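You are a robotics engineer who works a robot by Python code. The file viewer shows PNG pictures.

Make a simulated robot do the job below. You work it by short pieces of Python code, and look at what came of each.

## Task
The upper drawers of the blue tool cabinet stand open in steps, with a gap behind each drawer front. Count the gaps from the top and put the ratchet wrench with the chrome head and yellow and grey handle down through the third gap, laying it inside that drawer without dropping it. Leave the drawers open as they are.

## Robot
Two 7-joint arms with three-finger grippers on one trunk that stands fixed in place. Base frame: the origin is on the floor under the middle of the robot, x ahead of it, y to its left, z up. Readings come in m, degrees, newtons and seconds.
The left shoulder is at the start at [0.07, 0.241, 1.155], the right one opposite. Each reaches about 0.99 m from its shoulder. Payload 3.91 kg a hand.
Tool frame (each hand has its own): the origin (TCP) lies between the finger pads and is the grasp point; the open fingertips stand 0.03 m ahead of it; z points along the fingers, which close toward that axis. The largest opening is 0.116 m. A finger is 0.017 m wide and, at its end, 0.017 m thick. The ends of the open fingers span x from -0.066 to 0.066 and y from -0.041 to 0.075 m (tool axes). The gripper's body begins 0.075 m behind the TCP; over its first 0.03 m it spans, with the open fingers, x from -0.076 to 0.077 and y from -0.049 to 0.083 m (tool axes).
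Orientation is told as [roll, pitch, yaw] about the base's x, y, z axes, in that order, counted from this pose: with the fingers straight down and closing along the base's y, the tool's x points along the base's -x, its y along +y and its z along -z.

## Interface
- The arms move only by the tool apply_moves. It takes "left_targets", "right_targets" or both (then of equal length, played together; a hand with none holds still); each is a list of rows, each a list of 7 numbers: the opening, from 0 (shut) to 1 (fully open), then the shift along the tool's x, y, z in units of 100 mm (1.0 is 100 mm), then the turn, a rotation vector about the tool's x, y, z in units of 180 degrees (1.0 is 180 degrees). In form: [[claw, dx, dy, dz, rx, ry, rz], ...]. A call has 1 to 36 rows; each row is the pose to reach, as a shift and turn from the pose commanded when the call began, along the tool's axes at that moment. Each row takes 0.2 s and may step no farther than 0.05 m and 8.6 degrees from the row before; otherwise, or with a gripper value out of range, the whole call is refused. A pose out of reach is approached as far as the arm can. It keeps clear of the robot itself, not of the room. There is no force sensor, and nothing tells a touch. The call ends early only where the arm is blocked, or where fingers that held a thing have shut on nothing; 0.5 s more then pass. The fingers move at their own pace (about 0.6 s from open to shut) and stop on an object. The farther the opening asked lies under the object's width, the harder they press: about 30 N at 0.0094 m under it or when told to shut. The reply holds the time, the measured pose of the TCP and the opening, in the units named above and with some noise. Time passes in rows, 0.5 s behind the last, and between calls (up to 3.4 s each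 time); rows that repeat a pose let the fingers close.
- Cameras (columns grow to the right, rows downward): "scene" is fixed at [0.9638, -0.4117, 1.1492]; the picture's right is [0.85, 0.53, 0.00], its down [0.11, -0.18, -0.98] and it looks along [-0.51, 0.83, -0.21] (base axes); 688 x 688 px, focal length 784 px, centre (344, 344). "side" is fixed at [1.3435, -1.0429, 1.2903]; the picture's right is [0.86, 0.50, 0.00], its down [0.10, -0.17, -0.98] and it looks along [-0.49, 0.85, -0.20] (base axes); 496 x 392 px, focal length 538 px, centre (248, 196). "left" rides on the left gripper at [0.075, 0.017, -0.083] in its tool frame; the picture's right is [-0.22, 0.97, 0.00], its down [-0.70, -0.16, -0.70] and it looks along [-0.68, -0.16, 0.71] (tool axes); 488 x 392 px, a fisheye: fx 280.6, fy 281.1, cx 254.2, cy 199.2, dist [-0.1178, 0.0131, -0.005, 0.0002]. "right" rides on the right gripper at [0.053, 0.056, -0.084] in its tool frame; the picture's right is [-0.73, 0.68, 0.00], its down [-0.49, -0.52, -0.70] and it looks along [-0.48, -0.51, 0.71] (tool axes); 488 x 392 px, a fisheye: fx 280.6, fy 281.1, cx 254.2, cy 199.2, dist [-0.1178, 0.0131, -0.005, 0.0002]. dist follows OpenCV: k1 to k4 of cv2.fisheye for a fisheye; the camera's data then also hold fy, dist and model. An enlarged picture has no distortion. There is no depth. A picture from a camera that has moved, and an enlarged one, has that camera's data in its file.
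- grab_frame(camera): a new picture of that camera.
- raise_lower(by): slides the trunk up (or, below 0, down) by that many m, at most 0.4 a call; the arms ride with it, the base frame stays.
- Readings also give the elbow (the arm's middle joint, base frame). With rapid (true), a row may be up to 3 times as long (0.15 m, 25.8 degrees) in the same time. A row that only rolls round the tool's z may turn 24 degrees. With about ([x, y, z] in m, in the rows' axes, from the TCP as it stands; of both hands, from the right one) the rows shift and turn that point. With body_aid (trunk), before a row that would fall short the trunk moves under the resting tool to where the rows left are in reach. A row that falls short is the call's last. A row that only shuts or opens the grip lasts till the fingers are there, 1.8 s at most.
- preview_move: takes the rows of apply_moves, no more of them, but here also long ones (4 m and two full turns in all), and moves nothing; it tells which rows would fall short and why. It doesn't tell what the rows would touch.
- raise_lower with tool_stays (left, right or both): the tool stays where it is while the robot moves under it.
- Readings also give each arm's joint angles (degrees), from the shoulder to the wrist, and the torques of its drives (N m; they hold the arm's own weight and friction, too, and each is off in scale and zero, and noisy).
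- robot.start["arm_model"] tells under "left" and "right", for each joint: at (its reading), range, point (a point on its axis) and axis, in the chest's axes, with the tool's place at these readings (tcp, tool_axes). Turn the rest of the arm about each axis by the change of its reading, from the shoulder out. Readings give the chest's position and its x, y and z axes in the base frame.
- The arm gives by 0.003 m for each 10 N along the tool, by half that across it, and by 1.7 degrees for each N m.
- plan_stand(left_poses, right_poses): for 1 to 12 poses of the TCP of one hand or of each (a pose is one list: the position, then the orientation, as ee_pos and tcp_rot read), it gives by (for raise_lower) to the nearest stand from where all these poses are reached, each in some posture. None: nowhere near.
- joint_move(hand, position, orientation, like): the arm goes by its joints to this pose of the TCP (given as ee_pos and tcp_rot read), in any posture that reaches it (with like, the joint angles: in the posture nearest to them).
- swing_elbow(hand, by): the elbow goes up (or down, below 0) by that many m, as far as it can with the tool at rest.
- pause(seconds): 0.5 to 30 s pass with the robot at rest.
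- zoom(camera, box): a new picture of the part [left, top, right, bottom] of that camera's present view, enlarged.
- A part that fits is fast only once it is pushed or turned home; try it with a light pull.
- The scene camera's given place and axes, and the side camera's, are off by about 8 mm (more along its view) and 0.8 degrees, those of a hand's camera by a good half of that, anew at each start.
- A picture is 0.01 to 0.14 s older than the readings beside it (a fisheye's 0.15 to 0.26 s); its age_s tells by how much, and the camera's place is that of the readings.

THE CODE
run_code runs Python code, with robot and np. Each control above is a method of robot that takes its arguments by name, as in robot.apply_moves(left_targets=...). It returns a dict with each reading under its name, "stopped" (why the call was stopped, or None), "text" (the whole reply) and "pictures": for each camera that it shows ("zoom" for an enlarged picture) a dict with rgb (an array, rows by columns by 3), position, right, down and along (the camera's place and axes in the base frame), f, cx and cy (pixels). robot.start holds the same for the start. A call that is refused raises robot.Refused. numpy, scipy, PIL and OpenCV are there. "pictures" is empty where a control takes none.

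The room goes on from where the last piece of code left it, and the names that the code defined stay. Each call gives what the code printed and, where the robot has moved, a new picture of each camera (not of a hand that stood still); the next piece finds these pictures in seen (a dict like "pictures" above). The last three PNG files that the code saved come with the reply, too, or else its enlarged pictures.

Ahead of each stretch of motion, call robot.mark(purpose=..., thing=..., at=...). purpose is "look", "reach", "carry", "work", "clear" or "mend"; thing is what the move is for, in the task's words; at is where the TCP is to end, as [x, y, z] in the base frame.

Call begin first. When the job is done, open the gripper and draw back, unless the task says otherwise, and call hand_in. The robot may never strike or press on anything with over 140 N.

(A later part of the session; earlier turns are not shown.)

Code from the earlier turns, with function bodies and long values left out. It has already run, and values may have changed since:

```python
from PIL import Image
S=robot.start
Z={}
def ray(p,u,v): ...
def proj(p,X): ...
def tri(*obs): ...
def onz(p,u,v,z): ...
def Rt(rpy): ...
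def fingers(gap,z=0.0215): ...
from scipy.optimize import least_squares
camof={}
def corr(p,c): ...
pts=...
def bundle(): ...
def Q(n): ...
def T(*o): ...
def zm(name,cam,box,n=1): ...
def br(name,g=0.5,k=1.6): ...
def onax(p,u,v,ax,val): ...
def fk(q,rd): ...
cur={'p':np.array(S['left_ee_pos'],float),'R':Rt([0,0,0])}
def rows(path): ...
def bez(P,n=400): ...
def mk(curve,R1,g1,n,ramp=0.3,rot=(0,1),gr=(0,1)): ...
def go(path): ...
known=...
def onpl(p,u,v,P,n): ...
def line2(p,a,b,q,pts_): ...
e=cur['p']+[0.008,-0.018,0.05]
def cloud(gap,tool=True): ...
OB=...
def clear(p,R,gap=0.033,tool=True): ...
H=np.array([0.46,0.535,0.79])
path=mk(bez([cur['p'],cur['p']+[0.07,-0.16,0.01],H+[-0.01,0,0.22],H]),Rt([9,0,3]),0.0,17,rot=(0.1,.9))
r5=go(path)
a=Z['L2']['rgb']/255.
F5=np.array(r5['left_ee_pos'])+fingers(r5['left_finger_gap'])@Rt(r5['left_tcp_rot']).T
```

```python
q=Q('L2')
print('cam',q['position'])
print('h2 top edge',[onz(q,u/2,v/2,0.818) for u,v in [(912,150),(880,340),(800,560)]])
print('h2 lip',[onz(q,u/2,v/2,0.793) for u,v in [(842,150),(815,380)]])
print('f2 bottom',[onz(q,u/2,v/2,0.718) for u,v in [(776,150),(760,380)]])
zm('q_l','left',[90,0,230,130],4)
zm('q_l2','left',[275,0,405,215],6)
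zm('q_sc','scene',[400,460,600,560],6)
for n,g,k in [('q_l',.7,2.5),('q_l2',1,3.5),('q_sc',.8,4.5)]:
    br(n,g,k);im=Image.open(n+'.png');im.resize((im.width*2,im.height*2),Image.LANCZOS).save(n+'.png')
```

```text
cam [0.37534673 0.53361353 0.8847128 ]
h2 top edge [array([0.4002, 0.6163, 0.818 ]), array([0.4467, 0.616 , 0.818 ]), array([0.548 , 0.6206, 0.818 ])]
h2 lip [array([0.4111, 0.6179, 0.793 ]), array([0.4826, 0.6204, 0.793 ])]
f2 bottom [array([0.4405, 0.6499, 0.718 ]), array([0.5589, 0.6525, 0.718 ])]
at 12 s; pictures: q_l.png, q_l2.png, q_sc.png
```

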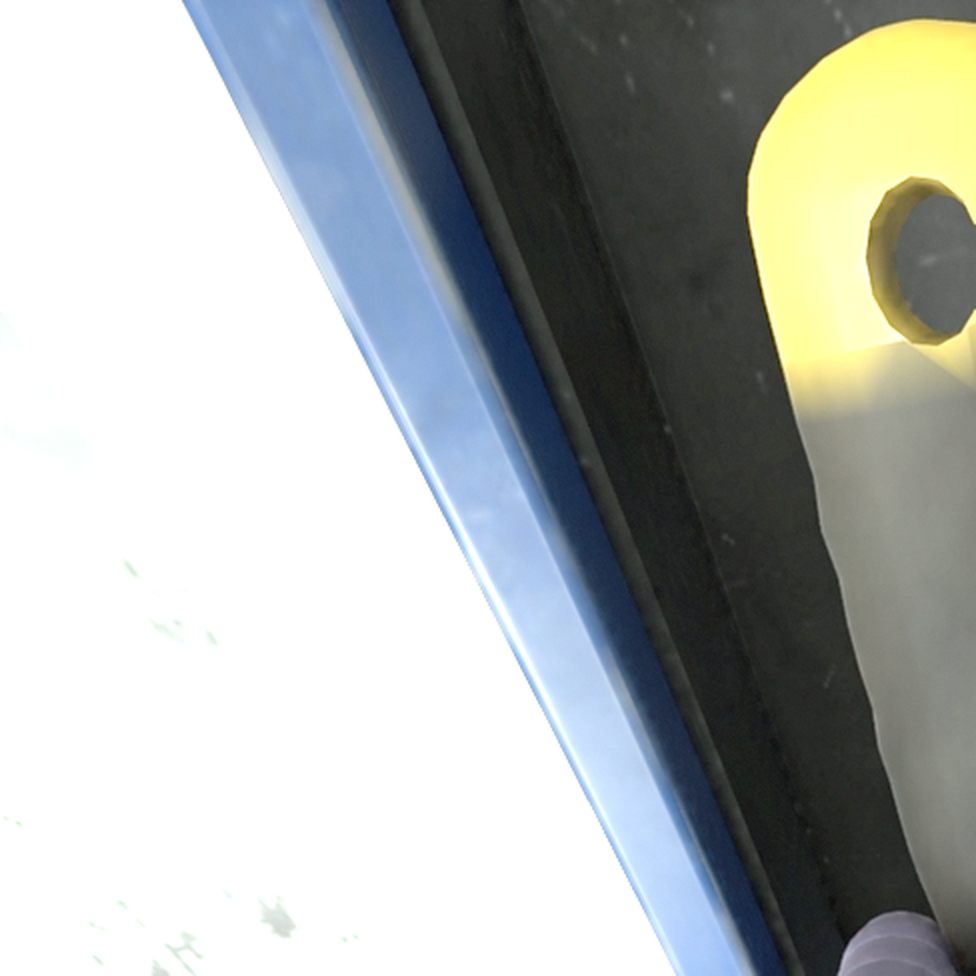

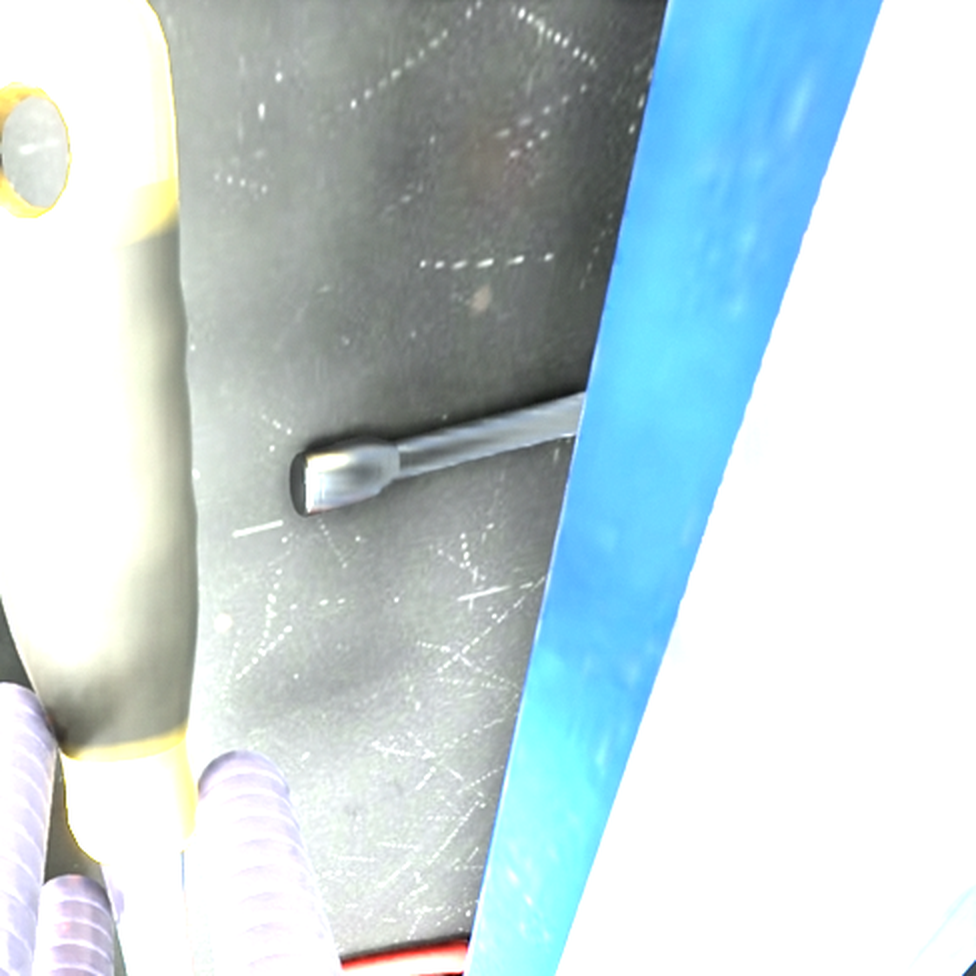

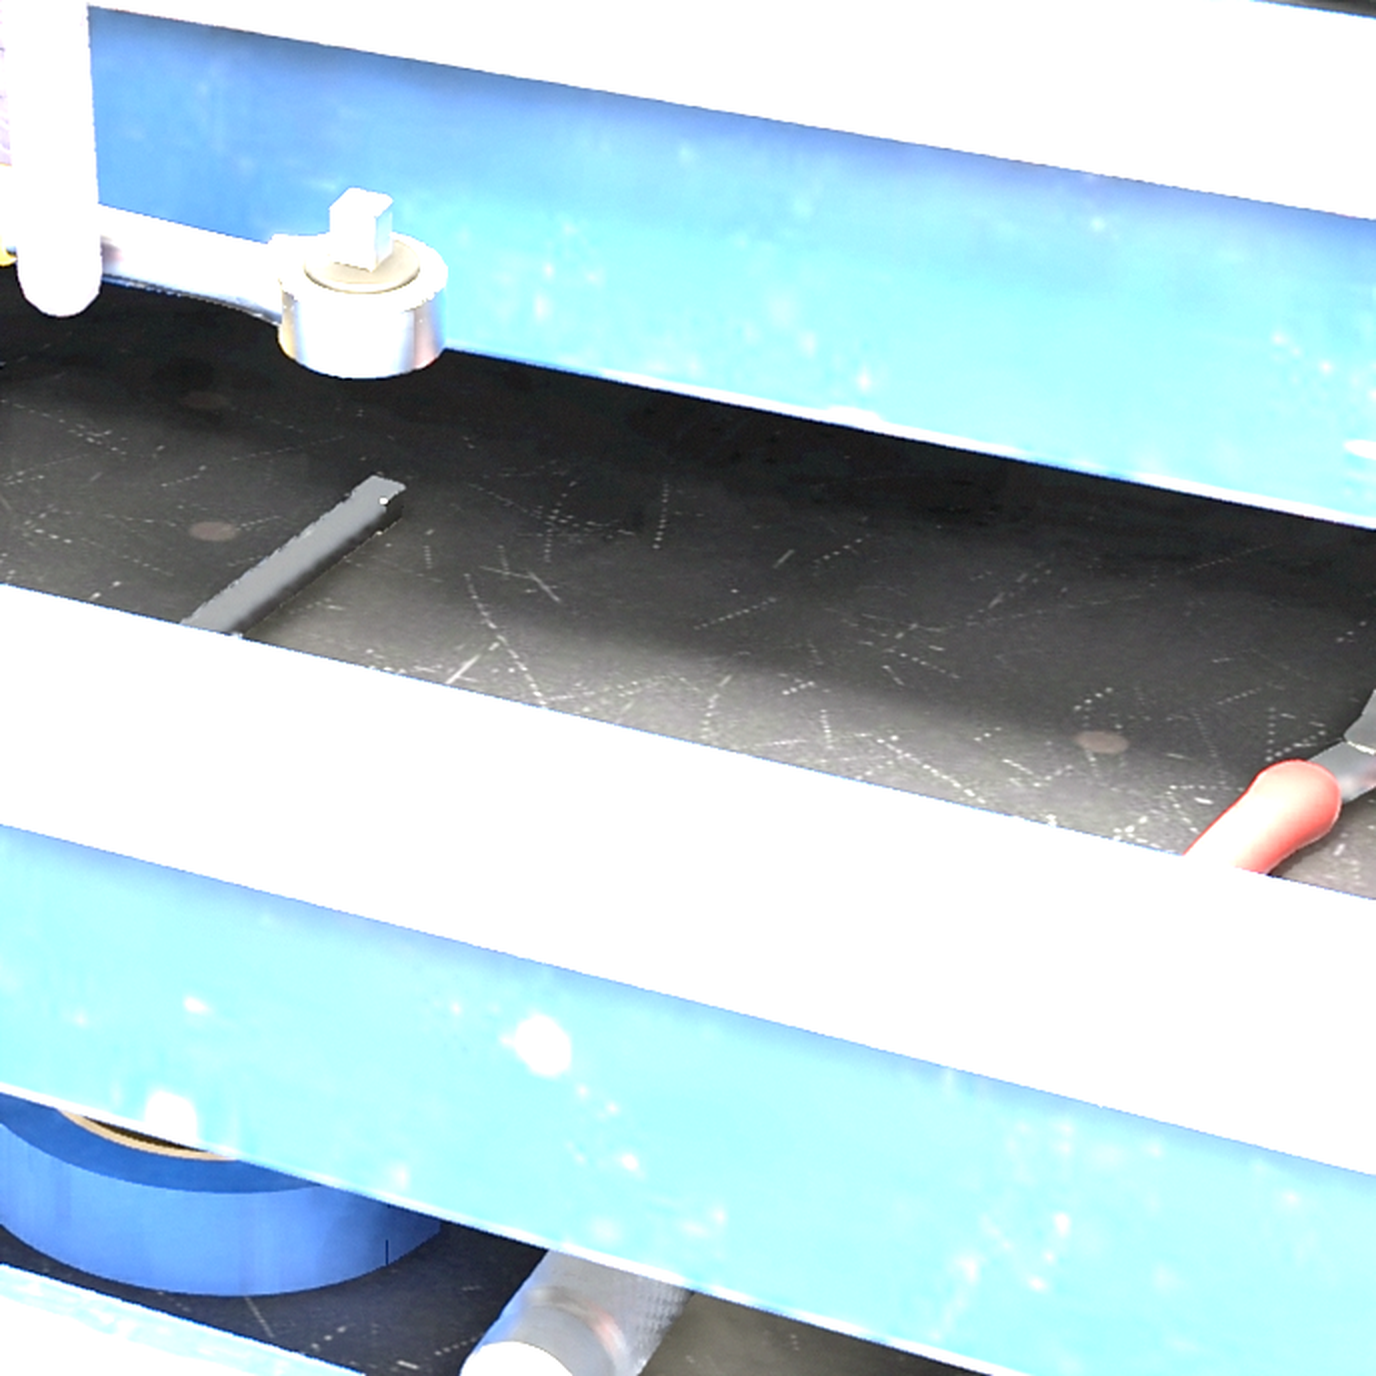

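```python
print(proj(Q('q_sc'),F5)*2)
known+=[(F5[1],'p_sd',183.5,295.5),(F5[2],'p_sd',238.5,303),(F5[2],'q_sc',30,137.5)]
pts['scr']=[('q_l2',230,300),('q_sc',223.5,341.5)]
C,XX=bundle()
from scipy.ndimage import map_coordinates,gaussian_filter
def warp(n,z,xs,ys):
    X,Y=np.meshgrid(xs,ys);uv=proj(Q(n),np.c_[X.ravel(),Y.ravel(),np.full(X.size,z)])
    g=Z[n]['rgbf'].mean(2);w=map_coordinates(g,[uv[:,1]-.5,uv[:,0]-.5],order=1).reshape(X.shape)
    return gaussian_filter(w,1.5)-gaussian_filter(w,8)
xs=np.arange(0.485,0.62,0.0005);ys=np.arange(0.69,0.713,0.0005)
best=[]
for z in np.arange(0.612,0.634,0.0005):
    a=warp('q_l2',z,xs,ys)
    for dx in np.arange(-0.004,0.0041,0.001):
        b=warp('q_sc',z,xs+dx,ys);best.append((round(np.corrcoef(a.ravel(),b.ravel())[0,1],3),round(z,4),round(dx,4)))
print(sorted(best)[::-1][:5])
q=Q('q_l')
print('f3 front top',onz(q,385/2,400/2,0.714),'back top',onz(q,497/2,400/2,0.714),'wall top',onz(q,553/2,400/2,0.69),onz(q,577/2,400/2,0.69),'floor edge',onz(q,658/2,400/2,0.622))
print('tool end',onz(Q('q_l2'),291/2,483/2,0.63))
```

```text
[[  44.52633245  182.2250005 ]
 [-119.31167298  243.93993521]
 [  66.19297262  276.03859372]]
scene [ -4.   -5.2 -11.8] [-0.1  -0.26  0.49]
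side [ 1.9 -3.8  2.5] [-0.24 -0.22  0.14]
left [  0.1  -0.9 -11.4] [-0.34 -0.13 -0.09]
rms 0.5702245082290629 max 2.5887754235032205 174
top [0.1615 0.7823 0.9688]
d1 [0.1837 0.7223 0.929 ]
d1b [0.184  0.7224 0.8259]
d2 [0.1843 0.6522 0.8209]
d2b [0.1846 0.6513 0.7178]
d3 [0.1855 0.4759 0.7133]
d3b [0.1857 0.4755 0.6101]
d4 [0.1856 0.4093 0.6054]
d3R [0.8156 0.4791 0.7145]
d2R [0.8157 0.6531 0.8225]
d4R [0.8158 0.4119 0.6082]
h3R [0.7911 0.4425 0.7109]
h2R [0.7907 0.6183 0.8194]
hole [0.2138 0.8791 0.9834]
stud [0.3824 0.8475 0.9919]
t250 [0.2652 0.9607 0.9965]
t125 [0.2655 0.9617 0.9806]
scr [0.5028 0.686  0.6202]
[(np.float64(0.747), np.float64(0.619), np.float64(-0.002)), (np.float64(0.718), np.float64(0.6185), np.float64(-0.003)), (np.float64(0.664), np.float64(0.6185), np.float64(-0.002)), (np.float64(0.651), np.float64(0.6195), np.float64(-0.001)), (np.float64(0.607), np.float64(0.618), np.float64(-0.003))]
f3 front top [0.3685 0.4748 0.714 ] back top [0.3709 0.4885 0.714 ] wall top [0.3718 0.4901 0.69  ] [0.3724 0.4936 0.69  ] floor edge [0.3742 0.4955 0.622 ]
tool end [0.4481 0.6189 0.63  ]
at 12 s; pictures: none, as the robot has not moved
```

```python
OB.update({'h2':(0.616,0.652,0.792,0.819),'f3':(0.475,0.490,0.61,0.714),'w3':(0.490,0.495,0.61,0.691)})
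dlt=np.array([0,-0.0013,0.001])
zs=[0.784,0.768,0.748,0.728,0.709,0.692,0.678,0.667,0.659,0.654,0.651,0.6495]
tl=[9,9,9,9,9,8.3,6.3,3.8,1.6,0.3,0,0]
ys=[.535,.5348,.5345,.5342,.534,.5337,.5335,.5333,.533,.533,.533,.533]
down=[(0.0,np.array([0.46,y,z]),Rt([t,0,3])) for y,z,t in zip(ys,zs,tl)]
for g_,p,R in down: print(p.round(4),clear(p+dlt,R),clear(p+dlt,R,0.05,False))
```

```text
[0.46  0.535 0.784] [(0.049, 'finger', 'h2'), (0.051, 'ratchet', 'f3')] [(0.0405, 'finger', 'h2'), (0.0502, 'finger', 'f3')]
[0.46   0.5348 0.768 ] [(0.0394, 'finger', 'f3'), (0.0508, 'rail', 'h2')] [(0.0361, 'finger', 'f3'), (0.0431, 'finger', 'h2')]
[0.46   0.5345 0.748 ] [(0.0268, 'finger', 'f3'), (0.0321, 'rail', 'h2')] [(0.0224, 'finger', 'f3'), (0.0321, 'rail', 'h2')]
[0.46   0.5342 0.728 ] [(0.0168, 'rail', 'h2'), (0.0226, 'finger', 'f3')] [(0.0168, 'rail', 'h2'), (0.018, 'finger', 'f3')]
[0.46  0.534 0.709] [(0.0144, 'rail', 'h2'), (0.0181, 'finger', 'w3')] [(0.0135, 'finger', 'w3'), (0.0144, 'rail', 'h2')]
[0.46   0.5337 0.692 ] [(0.0136, 'rail', 'h2'), (0.0153, 'finger', 'w3')] [(0.0107, 'finger', 'w3'), (0.0136, 'rail', 'h2')]
[0.46   0.5335 0.678 ] [(0.0124, 'rail', 'h2'), (0.0136, 'finger', 'w3')] [(0.009, 'finger', 'w3'), (0.0124, 'rail', 'h2')]
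[0.46   0.5333 0.667 ] [(0.0133, 'finger', 'w3'), (0.0133, 'rail', 'h2')] [(0.0087, 'finger', 'w3'), (0.0133, 'rail', 'h2')]
[0.46  0.533 0.659] [(0.0138, 'finger', 'w3'), (0.0221, 'rail', 'h2')] [(0.0092, 'finger', 'w3'), (0.0221, 'rail', 'h2')]
[0.46  0.533 0.654] [(0.0125, 'slider', 'f3'), (0.0286, 'rail', 'h2')] [(0.0087, 'slider', 'f3'), (0.0286, 'rail', 'h2')]
[0.46  0.533 0.651] [(0.0118, 'slider', 'f3'), (0.0303, 'body', 'h2')] [(0.0074, 'slider', 'f3'), (0.0303, 'body', 'h2')]
[0.46   0.533  0.6495] [(0.0115, 'slider', 'f3'), (0.0311, 'body', 'h2')] [(0.0069, 'slider', 'f3'), (0.0311, 'body', 'h2')]
at 12 s; pictures: none, as the robot has not moved
```

```python
down=[(0.0,np.array([0.46,0.535,z]),Rt([t,0,3])) for z,t in zip(zs,tl)]
robot.mark(purpose='carry',thing='ratchet wrench',at=[0.46,0.534,0.650])
r6=go(down)
zm('s_l','left',[140,70,390,320],4)
zm('s_sc','scene',[320,380,490,550],2)
zm('s_l2','left',[270,0,488,200],6)
br('s_l',0.8,2.2);br('s_l2',1,3.5)
for n in ['s_l','s_l2']:
    im=Image.open(n+'.png');im.resize((im.width*2,im.height*2),Image.LANCZOS).save(n+'.png')
Image.fromarray(Z['s_sc']['rgb']).save('s_sc.png')
print(Z['s_l']['position'],Z['m_l']['position'])
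```

```text
max step 0.02
None
t: 14.7
left_ee_pos: [0.4584, 0.5326, 0.6524]
left_tcp_rot: [-0.1, 0.0, 3.0]
left_finger_gap: 0.0323
left_joint angles: [98.3, 4.0, -39.0, 96.2, 96.2, -44.3, -79.2]
left_joint torques: [15.02, -1.82, -10.12, -1.83, -0.18, -0.04, 0.26]
left_elbow: [0.4369, 0.286, 1.1855]
left joints allow a turn about the tool's z of: [130.0, -250.0]
trunk travel left (down, up): [-0.692, 0.148]
chest position: [0.0034, 0.0008, 1.1559]
chest axes: [[1.0, 0.0, -0.0036], [0.0, 1.0, -0.0008], [0.0036, 0.0008, 1.0]]
[0.384  0.5451 0.7351] [0.2252 0.8819 1.0771]
at 15 s; pictures: scene, left, side, s_l.png, s_l2.png, s_sc.png
```

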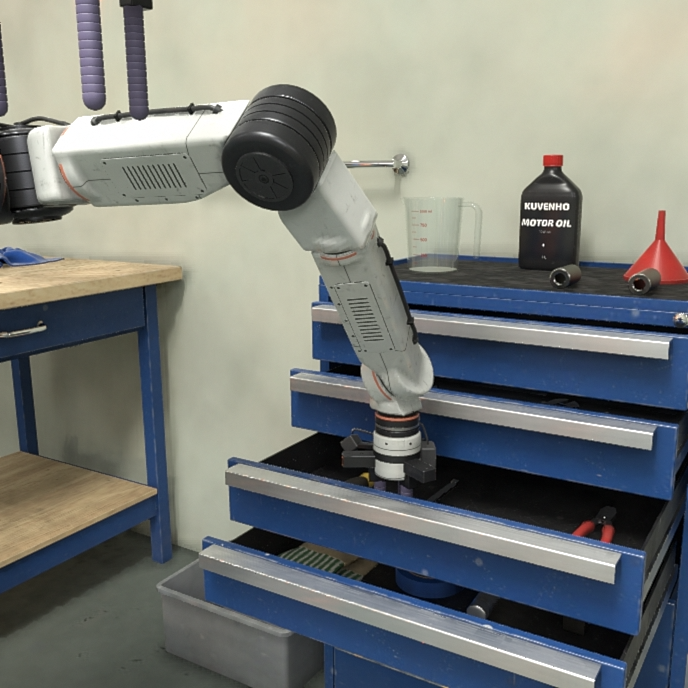

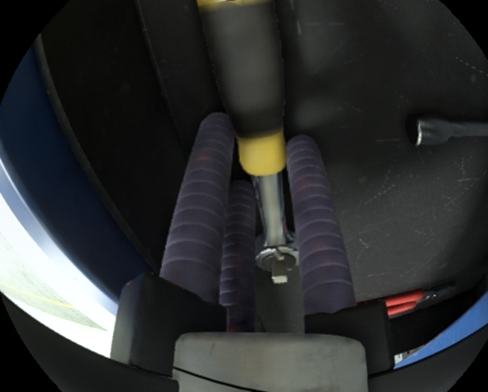

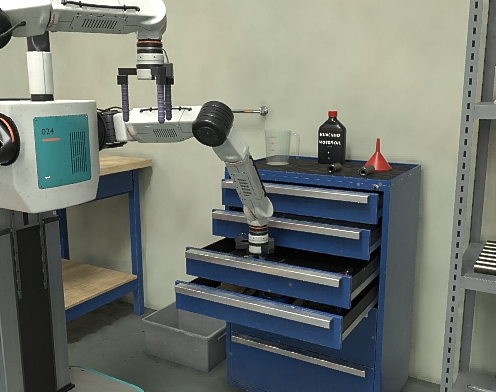

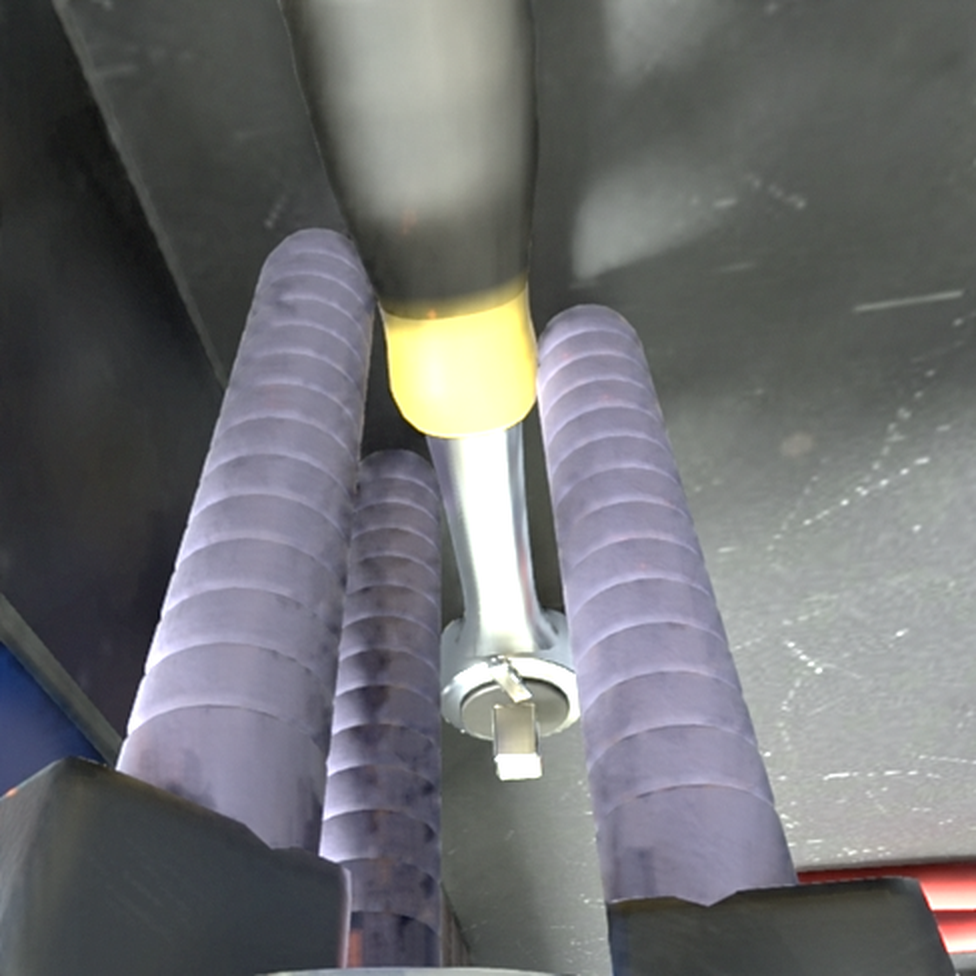

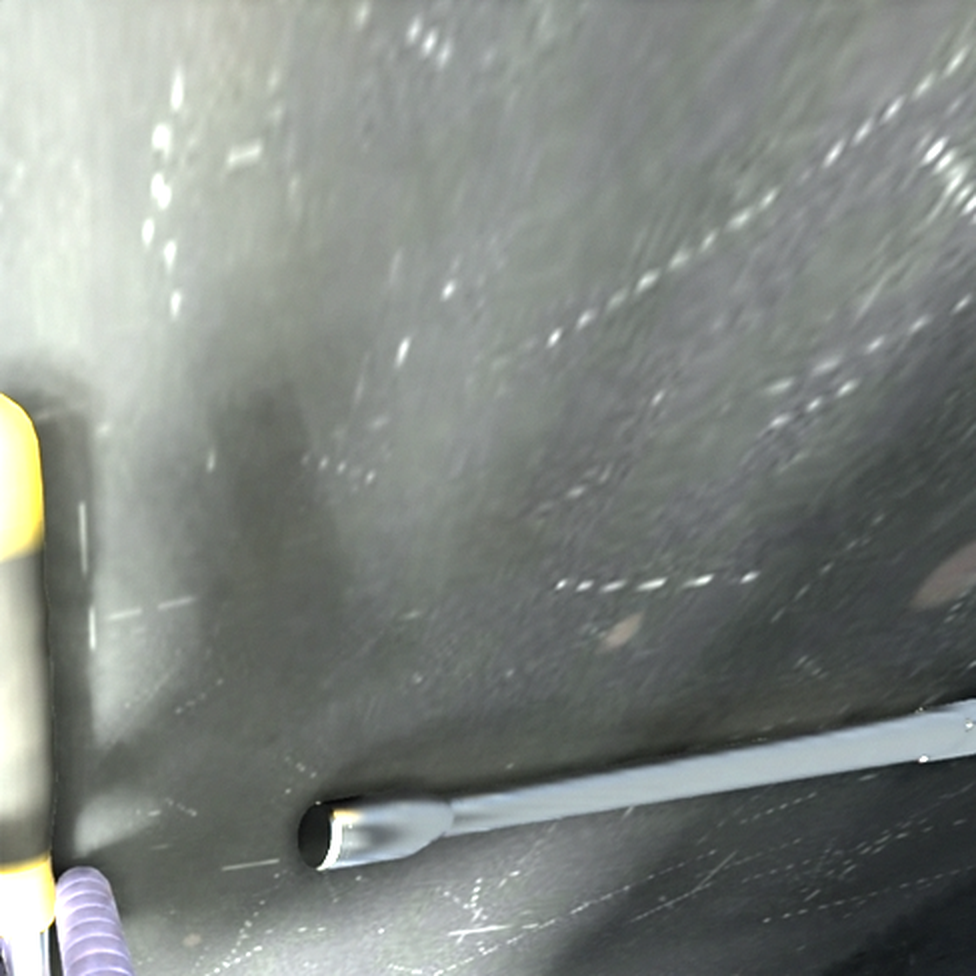

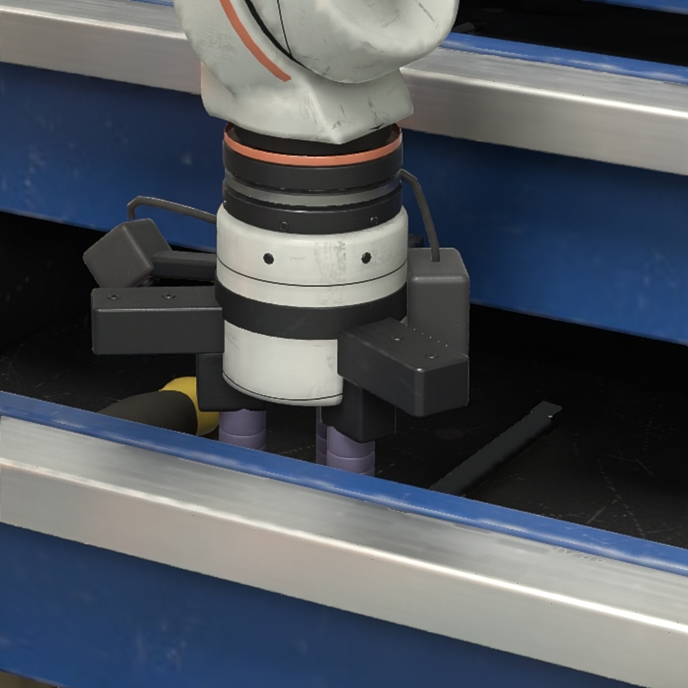

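```python
for a,b in [((423,264),(561,584)),((549,257),(750,577)),((353,105),(554,338)),((279,77),(448,290)),((262,108),(403,350)),((222,623),(192,941)),((460,600),(450,934)),((282,523),(279,860))]:
    print(T(('q_l2',a[0]/2,a[1]/2),('s_l2',b[0]/2,b[1]/2)))
print('with scene',T(('s_l2',225,467),('q_sc',223.5,341.5)))
print('ratchet underside now', 0.9598-(Z['m_l']['position'][2]-Z['s_l']['position'][2]))
print('wall',onz(Q('s_l'),60/2,670/2,0.69),onz(Q('s_l'),140/2,200/2,0.619))
```

```text
(array([0.4048, 0.6629, 0.6145]), [0.0007, 0.0007])
(array([0.4101, 0.7006, 0.6152]), [0.0008, 0.0008])
(array([0.3696, 0.6408, 0.614 ]), [0.0003, 0.0003])
(array([0.3615, 0.6221, 0.6123]), [0.0002, 0.0002])
(array([0.3663, 0.6178, 0.6116]), [0.0004, 0.0004])
(array([0.4919, 0.596 , 0.6187]), [0.0009, 0.0009])
(array([0.5061, 0.6879, 0.6162]), [0.0012, 0.0012])
(array([0.464 , 0.6196, 0.6164]), [0.0008, 0.0008])
with scene (array([0.5033, 0.6833, 0.6204]), [0.0007, 0.0007])
ratchet underside now 0.6178
wall [0.4438 0.4944 0.69  ] [0.425 0.493 0.619]
at 15 s; pictures: none, as the robot has not moved
```

```python
M=[((423,264),(561,584)),((549,257),(750,577)),((353,105),(554,338)),((279,77),(448,290)),((262,108),(403,350)),((222,623),(192,941)),((460,600),(450,934)),((282,523),(279,860)),((234,535),(224,869)),((481,298),(624,631)),((264,189),(370,478)),((486,263),(654,583))]
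def oz(p,u,v,z):
    o,d=ray(p,u,v);return o+d*(z-o[2])/d[2]
def rs(x):
    r=[]
    for a,b in M:
        A_=oz(Q('q_l2'),a[0]/2,a[1]/2,x[0])[:2]-[.43,.64];B_=oz(Q('s_l2'),b[0]/2,b[1]/2,x[0])[:2]-[.43,.64]
        r+=list(A_-B_-x[1:3]-x[3]*np.array([-B_[1],B_[0]]))
    return np.array(r)*1000
s=least_squares(rs,[0.618,0,0,0],x_scale=0.001);print(s.x.round(4),s.fun.round(2))
```

```text
[ 0.6169 -0.001   0.0014  0.0053] [ 0.12  0.18 -0.03  0.14  0.24 -0.13  0.24  0.04 -0.15  0.05 -0.54 -0.17
  0.07  0.52  0.23  0.03 -0.08 -0.35 -0.27 -0.23 -0.   -0.11  0.17  0.01]
at 15 s; pictures: none, as the robot has not moved
```

```python
robot.mark(purpose='clear',thing='ratchet wrench',at=[0.45,0.52,0.95])
r7=go([(0.33,cur['p'],cur['R']),(0.465,cur['p'],cur['R'])])
zm('t_l','left',[140,70,390,320],4);br('t_l',0.8,2.2)
im=Image.open('t_l.png');im.resize((im.width*2,im.height*2),Image.LANCZOS).save('t_l.png')
```

```text
max step 0.0
None
t: 15.8
left_ee_pos: [0.4587, 0.5331, 0.6499]
left_tcp_rot: [-0.2, 0.2, 2.9]
left_finger_gap: 0.0534
left_joint angles: [98.1, 4.1, -39.0, 95.8, 95.9, -44.4, -78.7]
left_joint torques: [15.93, -2.15, -9.21, -2.19, 0.22, 0.03, 0.01]
left_elbow: [0.4396, 0.2876, 1.1843]
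left joints allow a turn about the tool's z of: [130.0, -250.0]
trunk travel left (down, up): [-0.692, 0.148]
chest position: [0.0035, 0.0011, 1.1558]
chest axes: [[1.0, 0.0001, -0.0037], [-0.0001, 1.0, -0.0011], [0.0037, 0.0011, 1.0]]
at 16 s; pictures: scene, left, side, t_l.png
```

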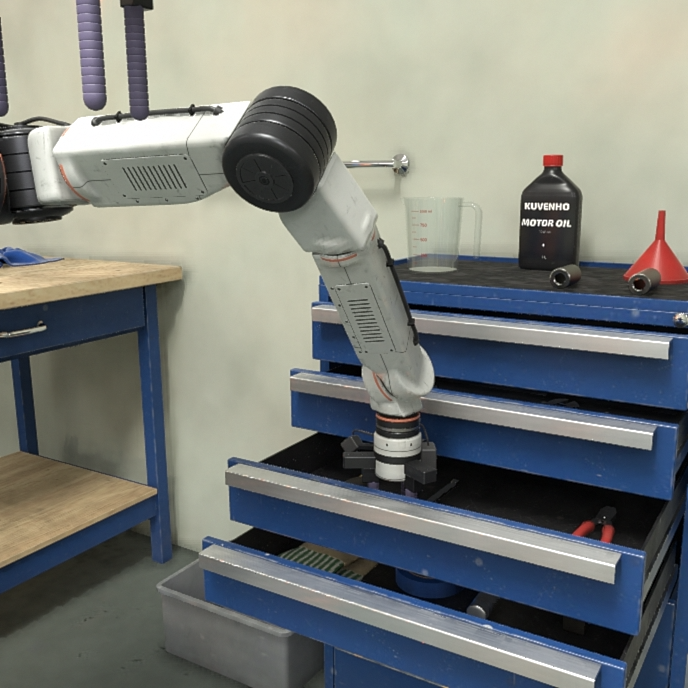

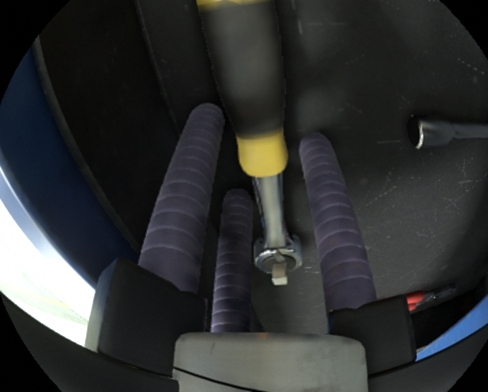

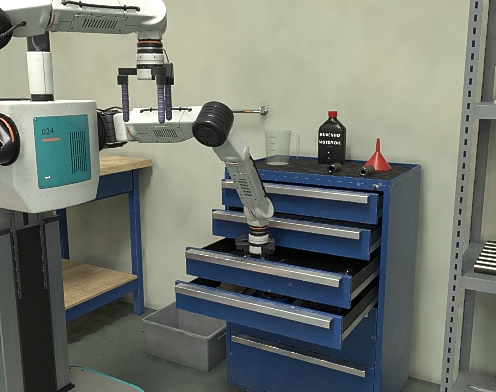

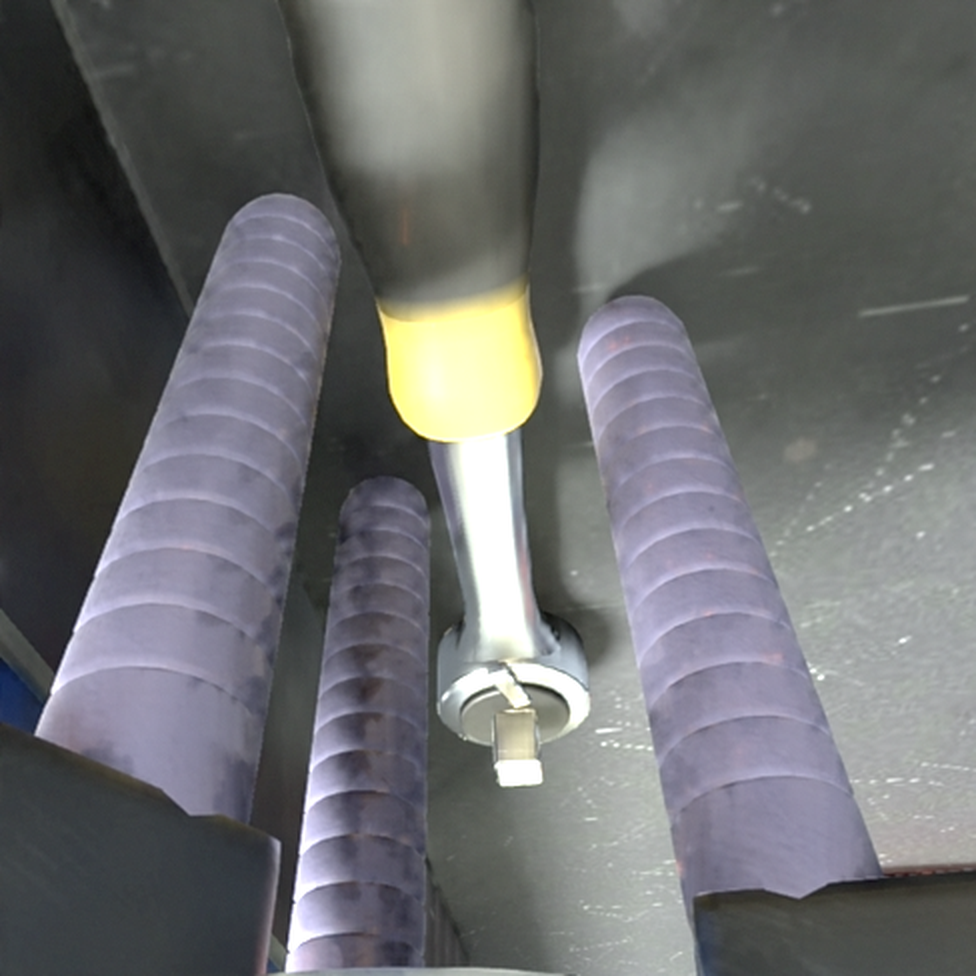

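```python
U=[(0.654,0.535,0.3,.465),(0.662,0.535,2.3,.465),(0.674,0.535,5.4,.465),(0.690,0.535,8.1,.465),(0.712,0.535,9,.465),(0.74,0.534,9,.465),(0.775,0.529,9,.465),(0.815,0.522,9,.55),(0.855,0.515,9,.75),(0.89,0.509,9,.95),(0.912,0.505,9,1),(0.92,0.504,9,1)]
up=[(g_,np.array([0.46,y,z]),Rt([t,0,3])) for z,y,t,g_ in U]
cl=[clear(p+[0,-0.0018,0.001],R,g_*0.116,False)[0] for g_,p,R in up];print(cl)
assert min(c[0] for c in cl)>0.007
robot.mark(purpose='clear',thing='ratchet wrench',at=[0.46,0.504,0.92])
r8=go(up)
zm('u_l','left',[180,0,400,170],4);br('u_l',0.8,1.6)
im=Image.open('u_l.png');im.resize((im.width*2,im.height*2),Image.LANCZOS).save('u_l.png')
a=S['pictures']['scene']['rgb'].astype(float);b=robot.grab_frame(camera='scene')['pictures']['scene']['rgb'].astype(float)
Image.fromarray(np.clip(abs(a-b)*3,0,255).astype(np.uint8)).save('diff.png')
```

```text
[(0.009, 'slider', 'f3'), (0.0092, 'finger', 'w3'), (0.0087, 'finger', 'w3'), (0.0101, 'finger', 'w3'), (0.0134, 'finger', 'w3'), (0.0182, 'finger', 'f3'), (0.0389, 'finger', 'f3'), (0.0442, 'finger', 'h2'), (0.0471, 'finger', 'h2'), (0.0709, 'finger', 'h2'), (0.0916, 'finger', 'h2'), (0.0994, 'finger', 'h2')]
max step 0.0406
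None
t: 19.6
left_ee_pos: [0.4595, 0.4995, 0.9203]
left_tcp_rot: [9.0, 0.1, 3.0]
left_finger_gap: 0.1157
left_joint angles: [140.3, -5.7, -38.9, 118.0, 47.3, -38.3, -47.3]
left_joint torques: [13.69, -6.02, -7.87, -7.63, -0.04, 0.09, 0.09]
left_elbow: [0.3245, 0.2235, 1.427]
left joints allow a turn about the tool's z of: [220.0, -120.0]
trunk travel left (down, up): [-0.692, 0.148]
chest position: [0.0035, 0.0011, 1.1561]
chest axes: [[1.0, 0.0001, -0.0037], [-0.0001, 1.0, -0.001], [0.0037, 0.001, 1.0]]
at 20 s; pictures: scene, left, side, u_l.png, diff.png
```

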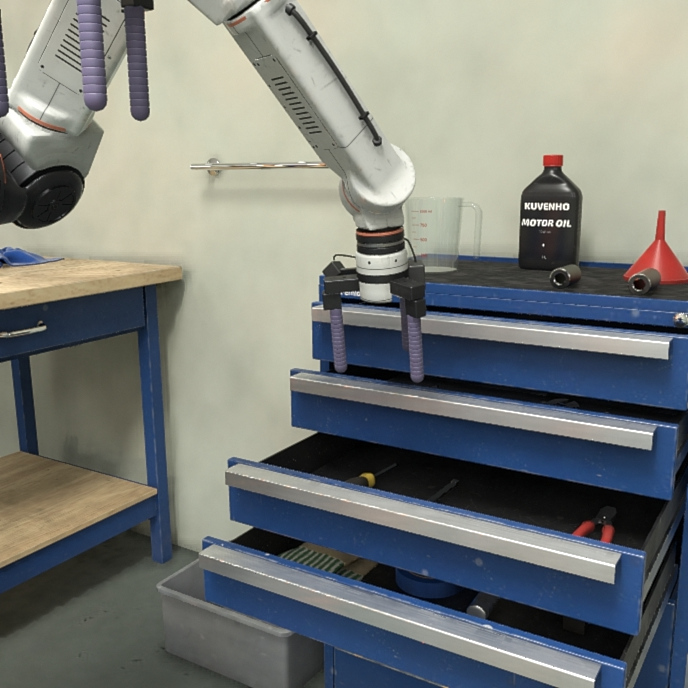

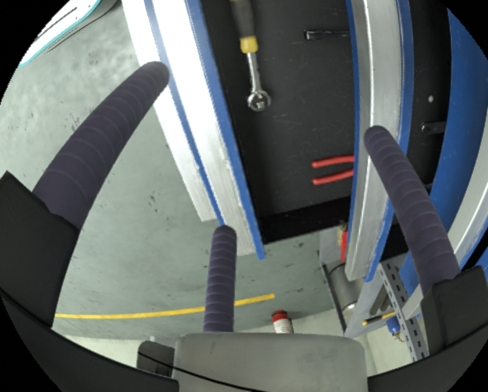

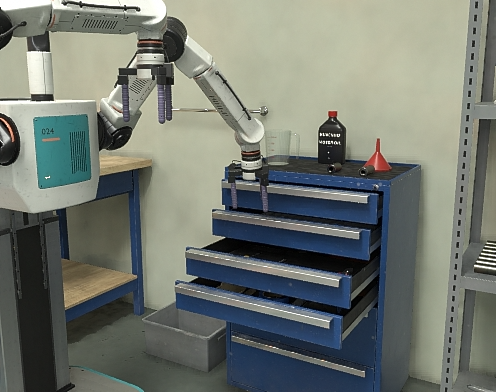

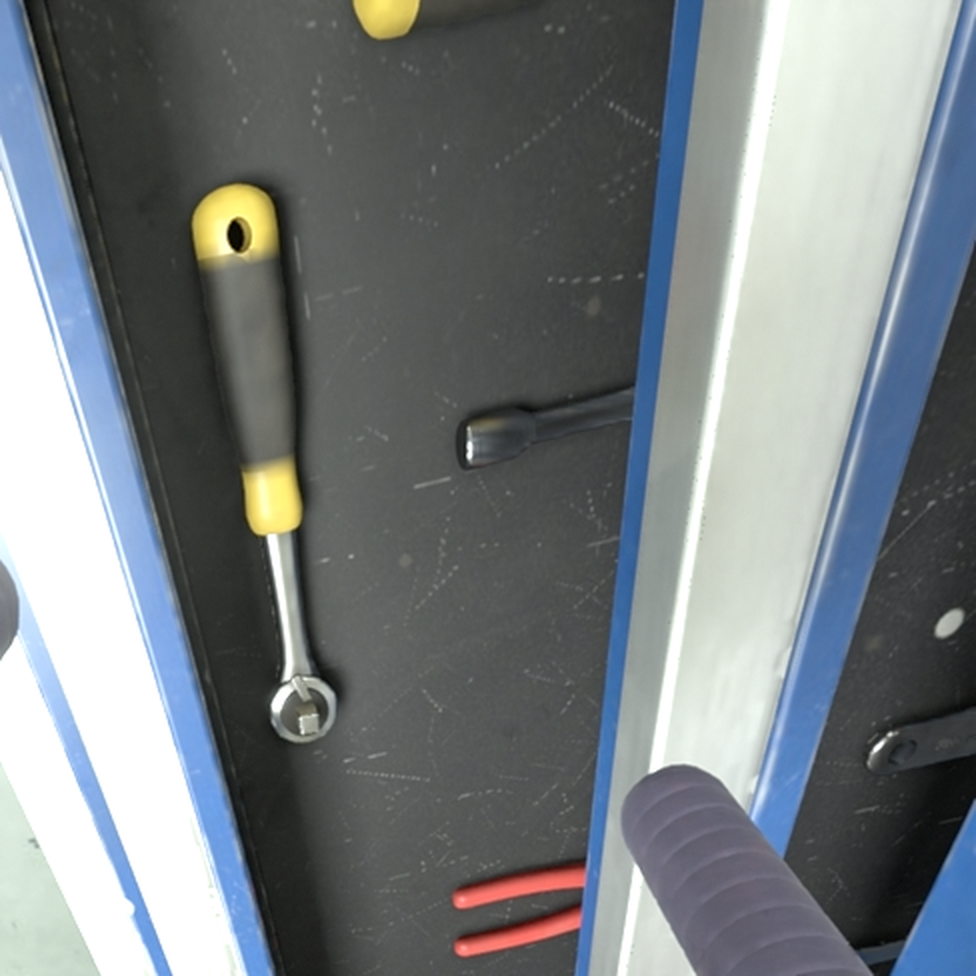

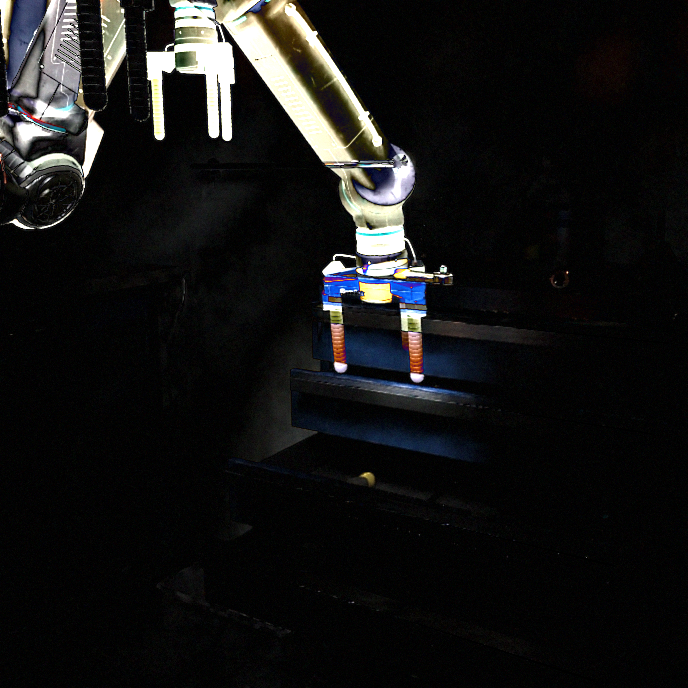

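```python
zm('sd3b','side',[300,155,430,258])
Image.fromarray(np.vstack([Z['sd3']['rgb'][:130,:360],Z['sd3b']['rgb'][:130,:360]])).resize((1080,780),Image.LANCZOS).save('cmp.png')
print('ratchet hole',onz(Q('u_l'),119,117,0.642),'head',onz(Q('u_l'),151.5,355,0.636))
```

```text
ratchet hole [0.3723 0.5399 0.642 ] head [0.5437 0.5354 0.636 ]
at 20 s; pictures: cmp.png
```

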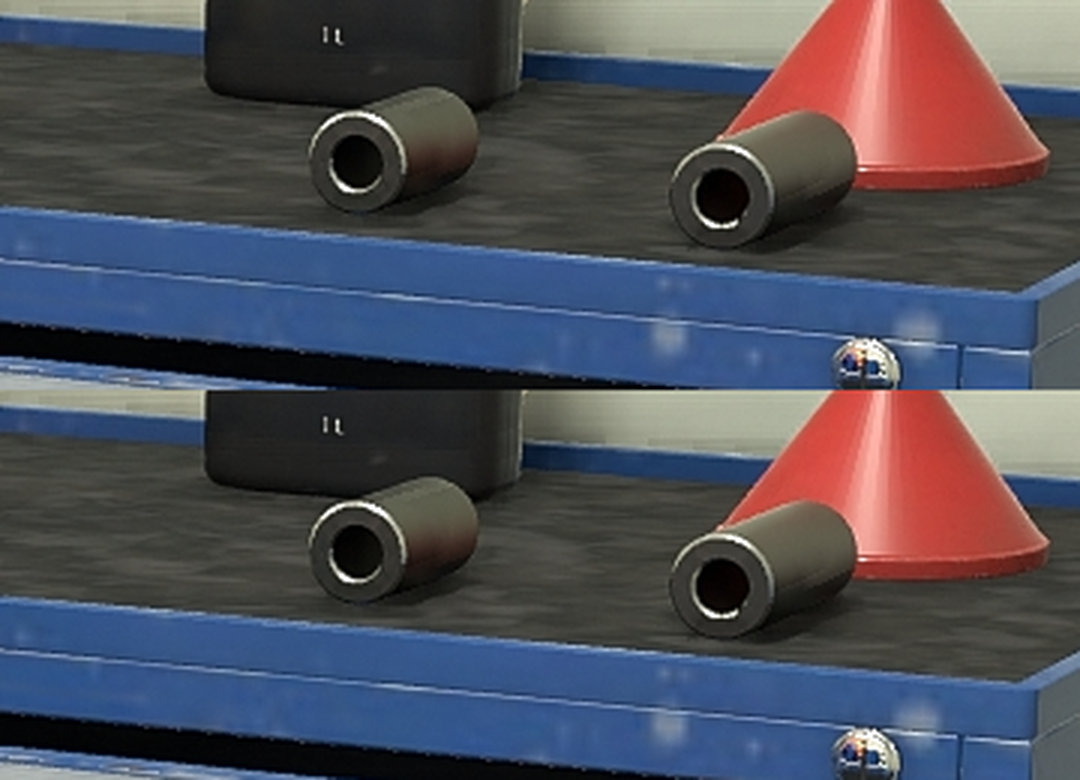

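Request:
hand_in()

```text
Handed in.
```

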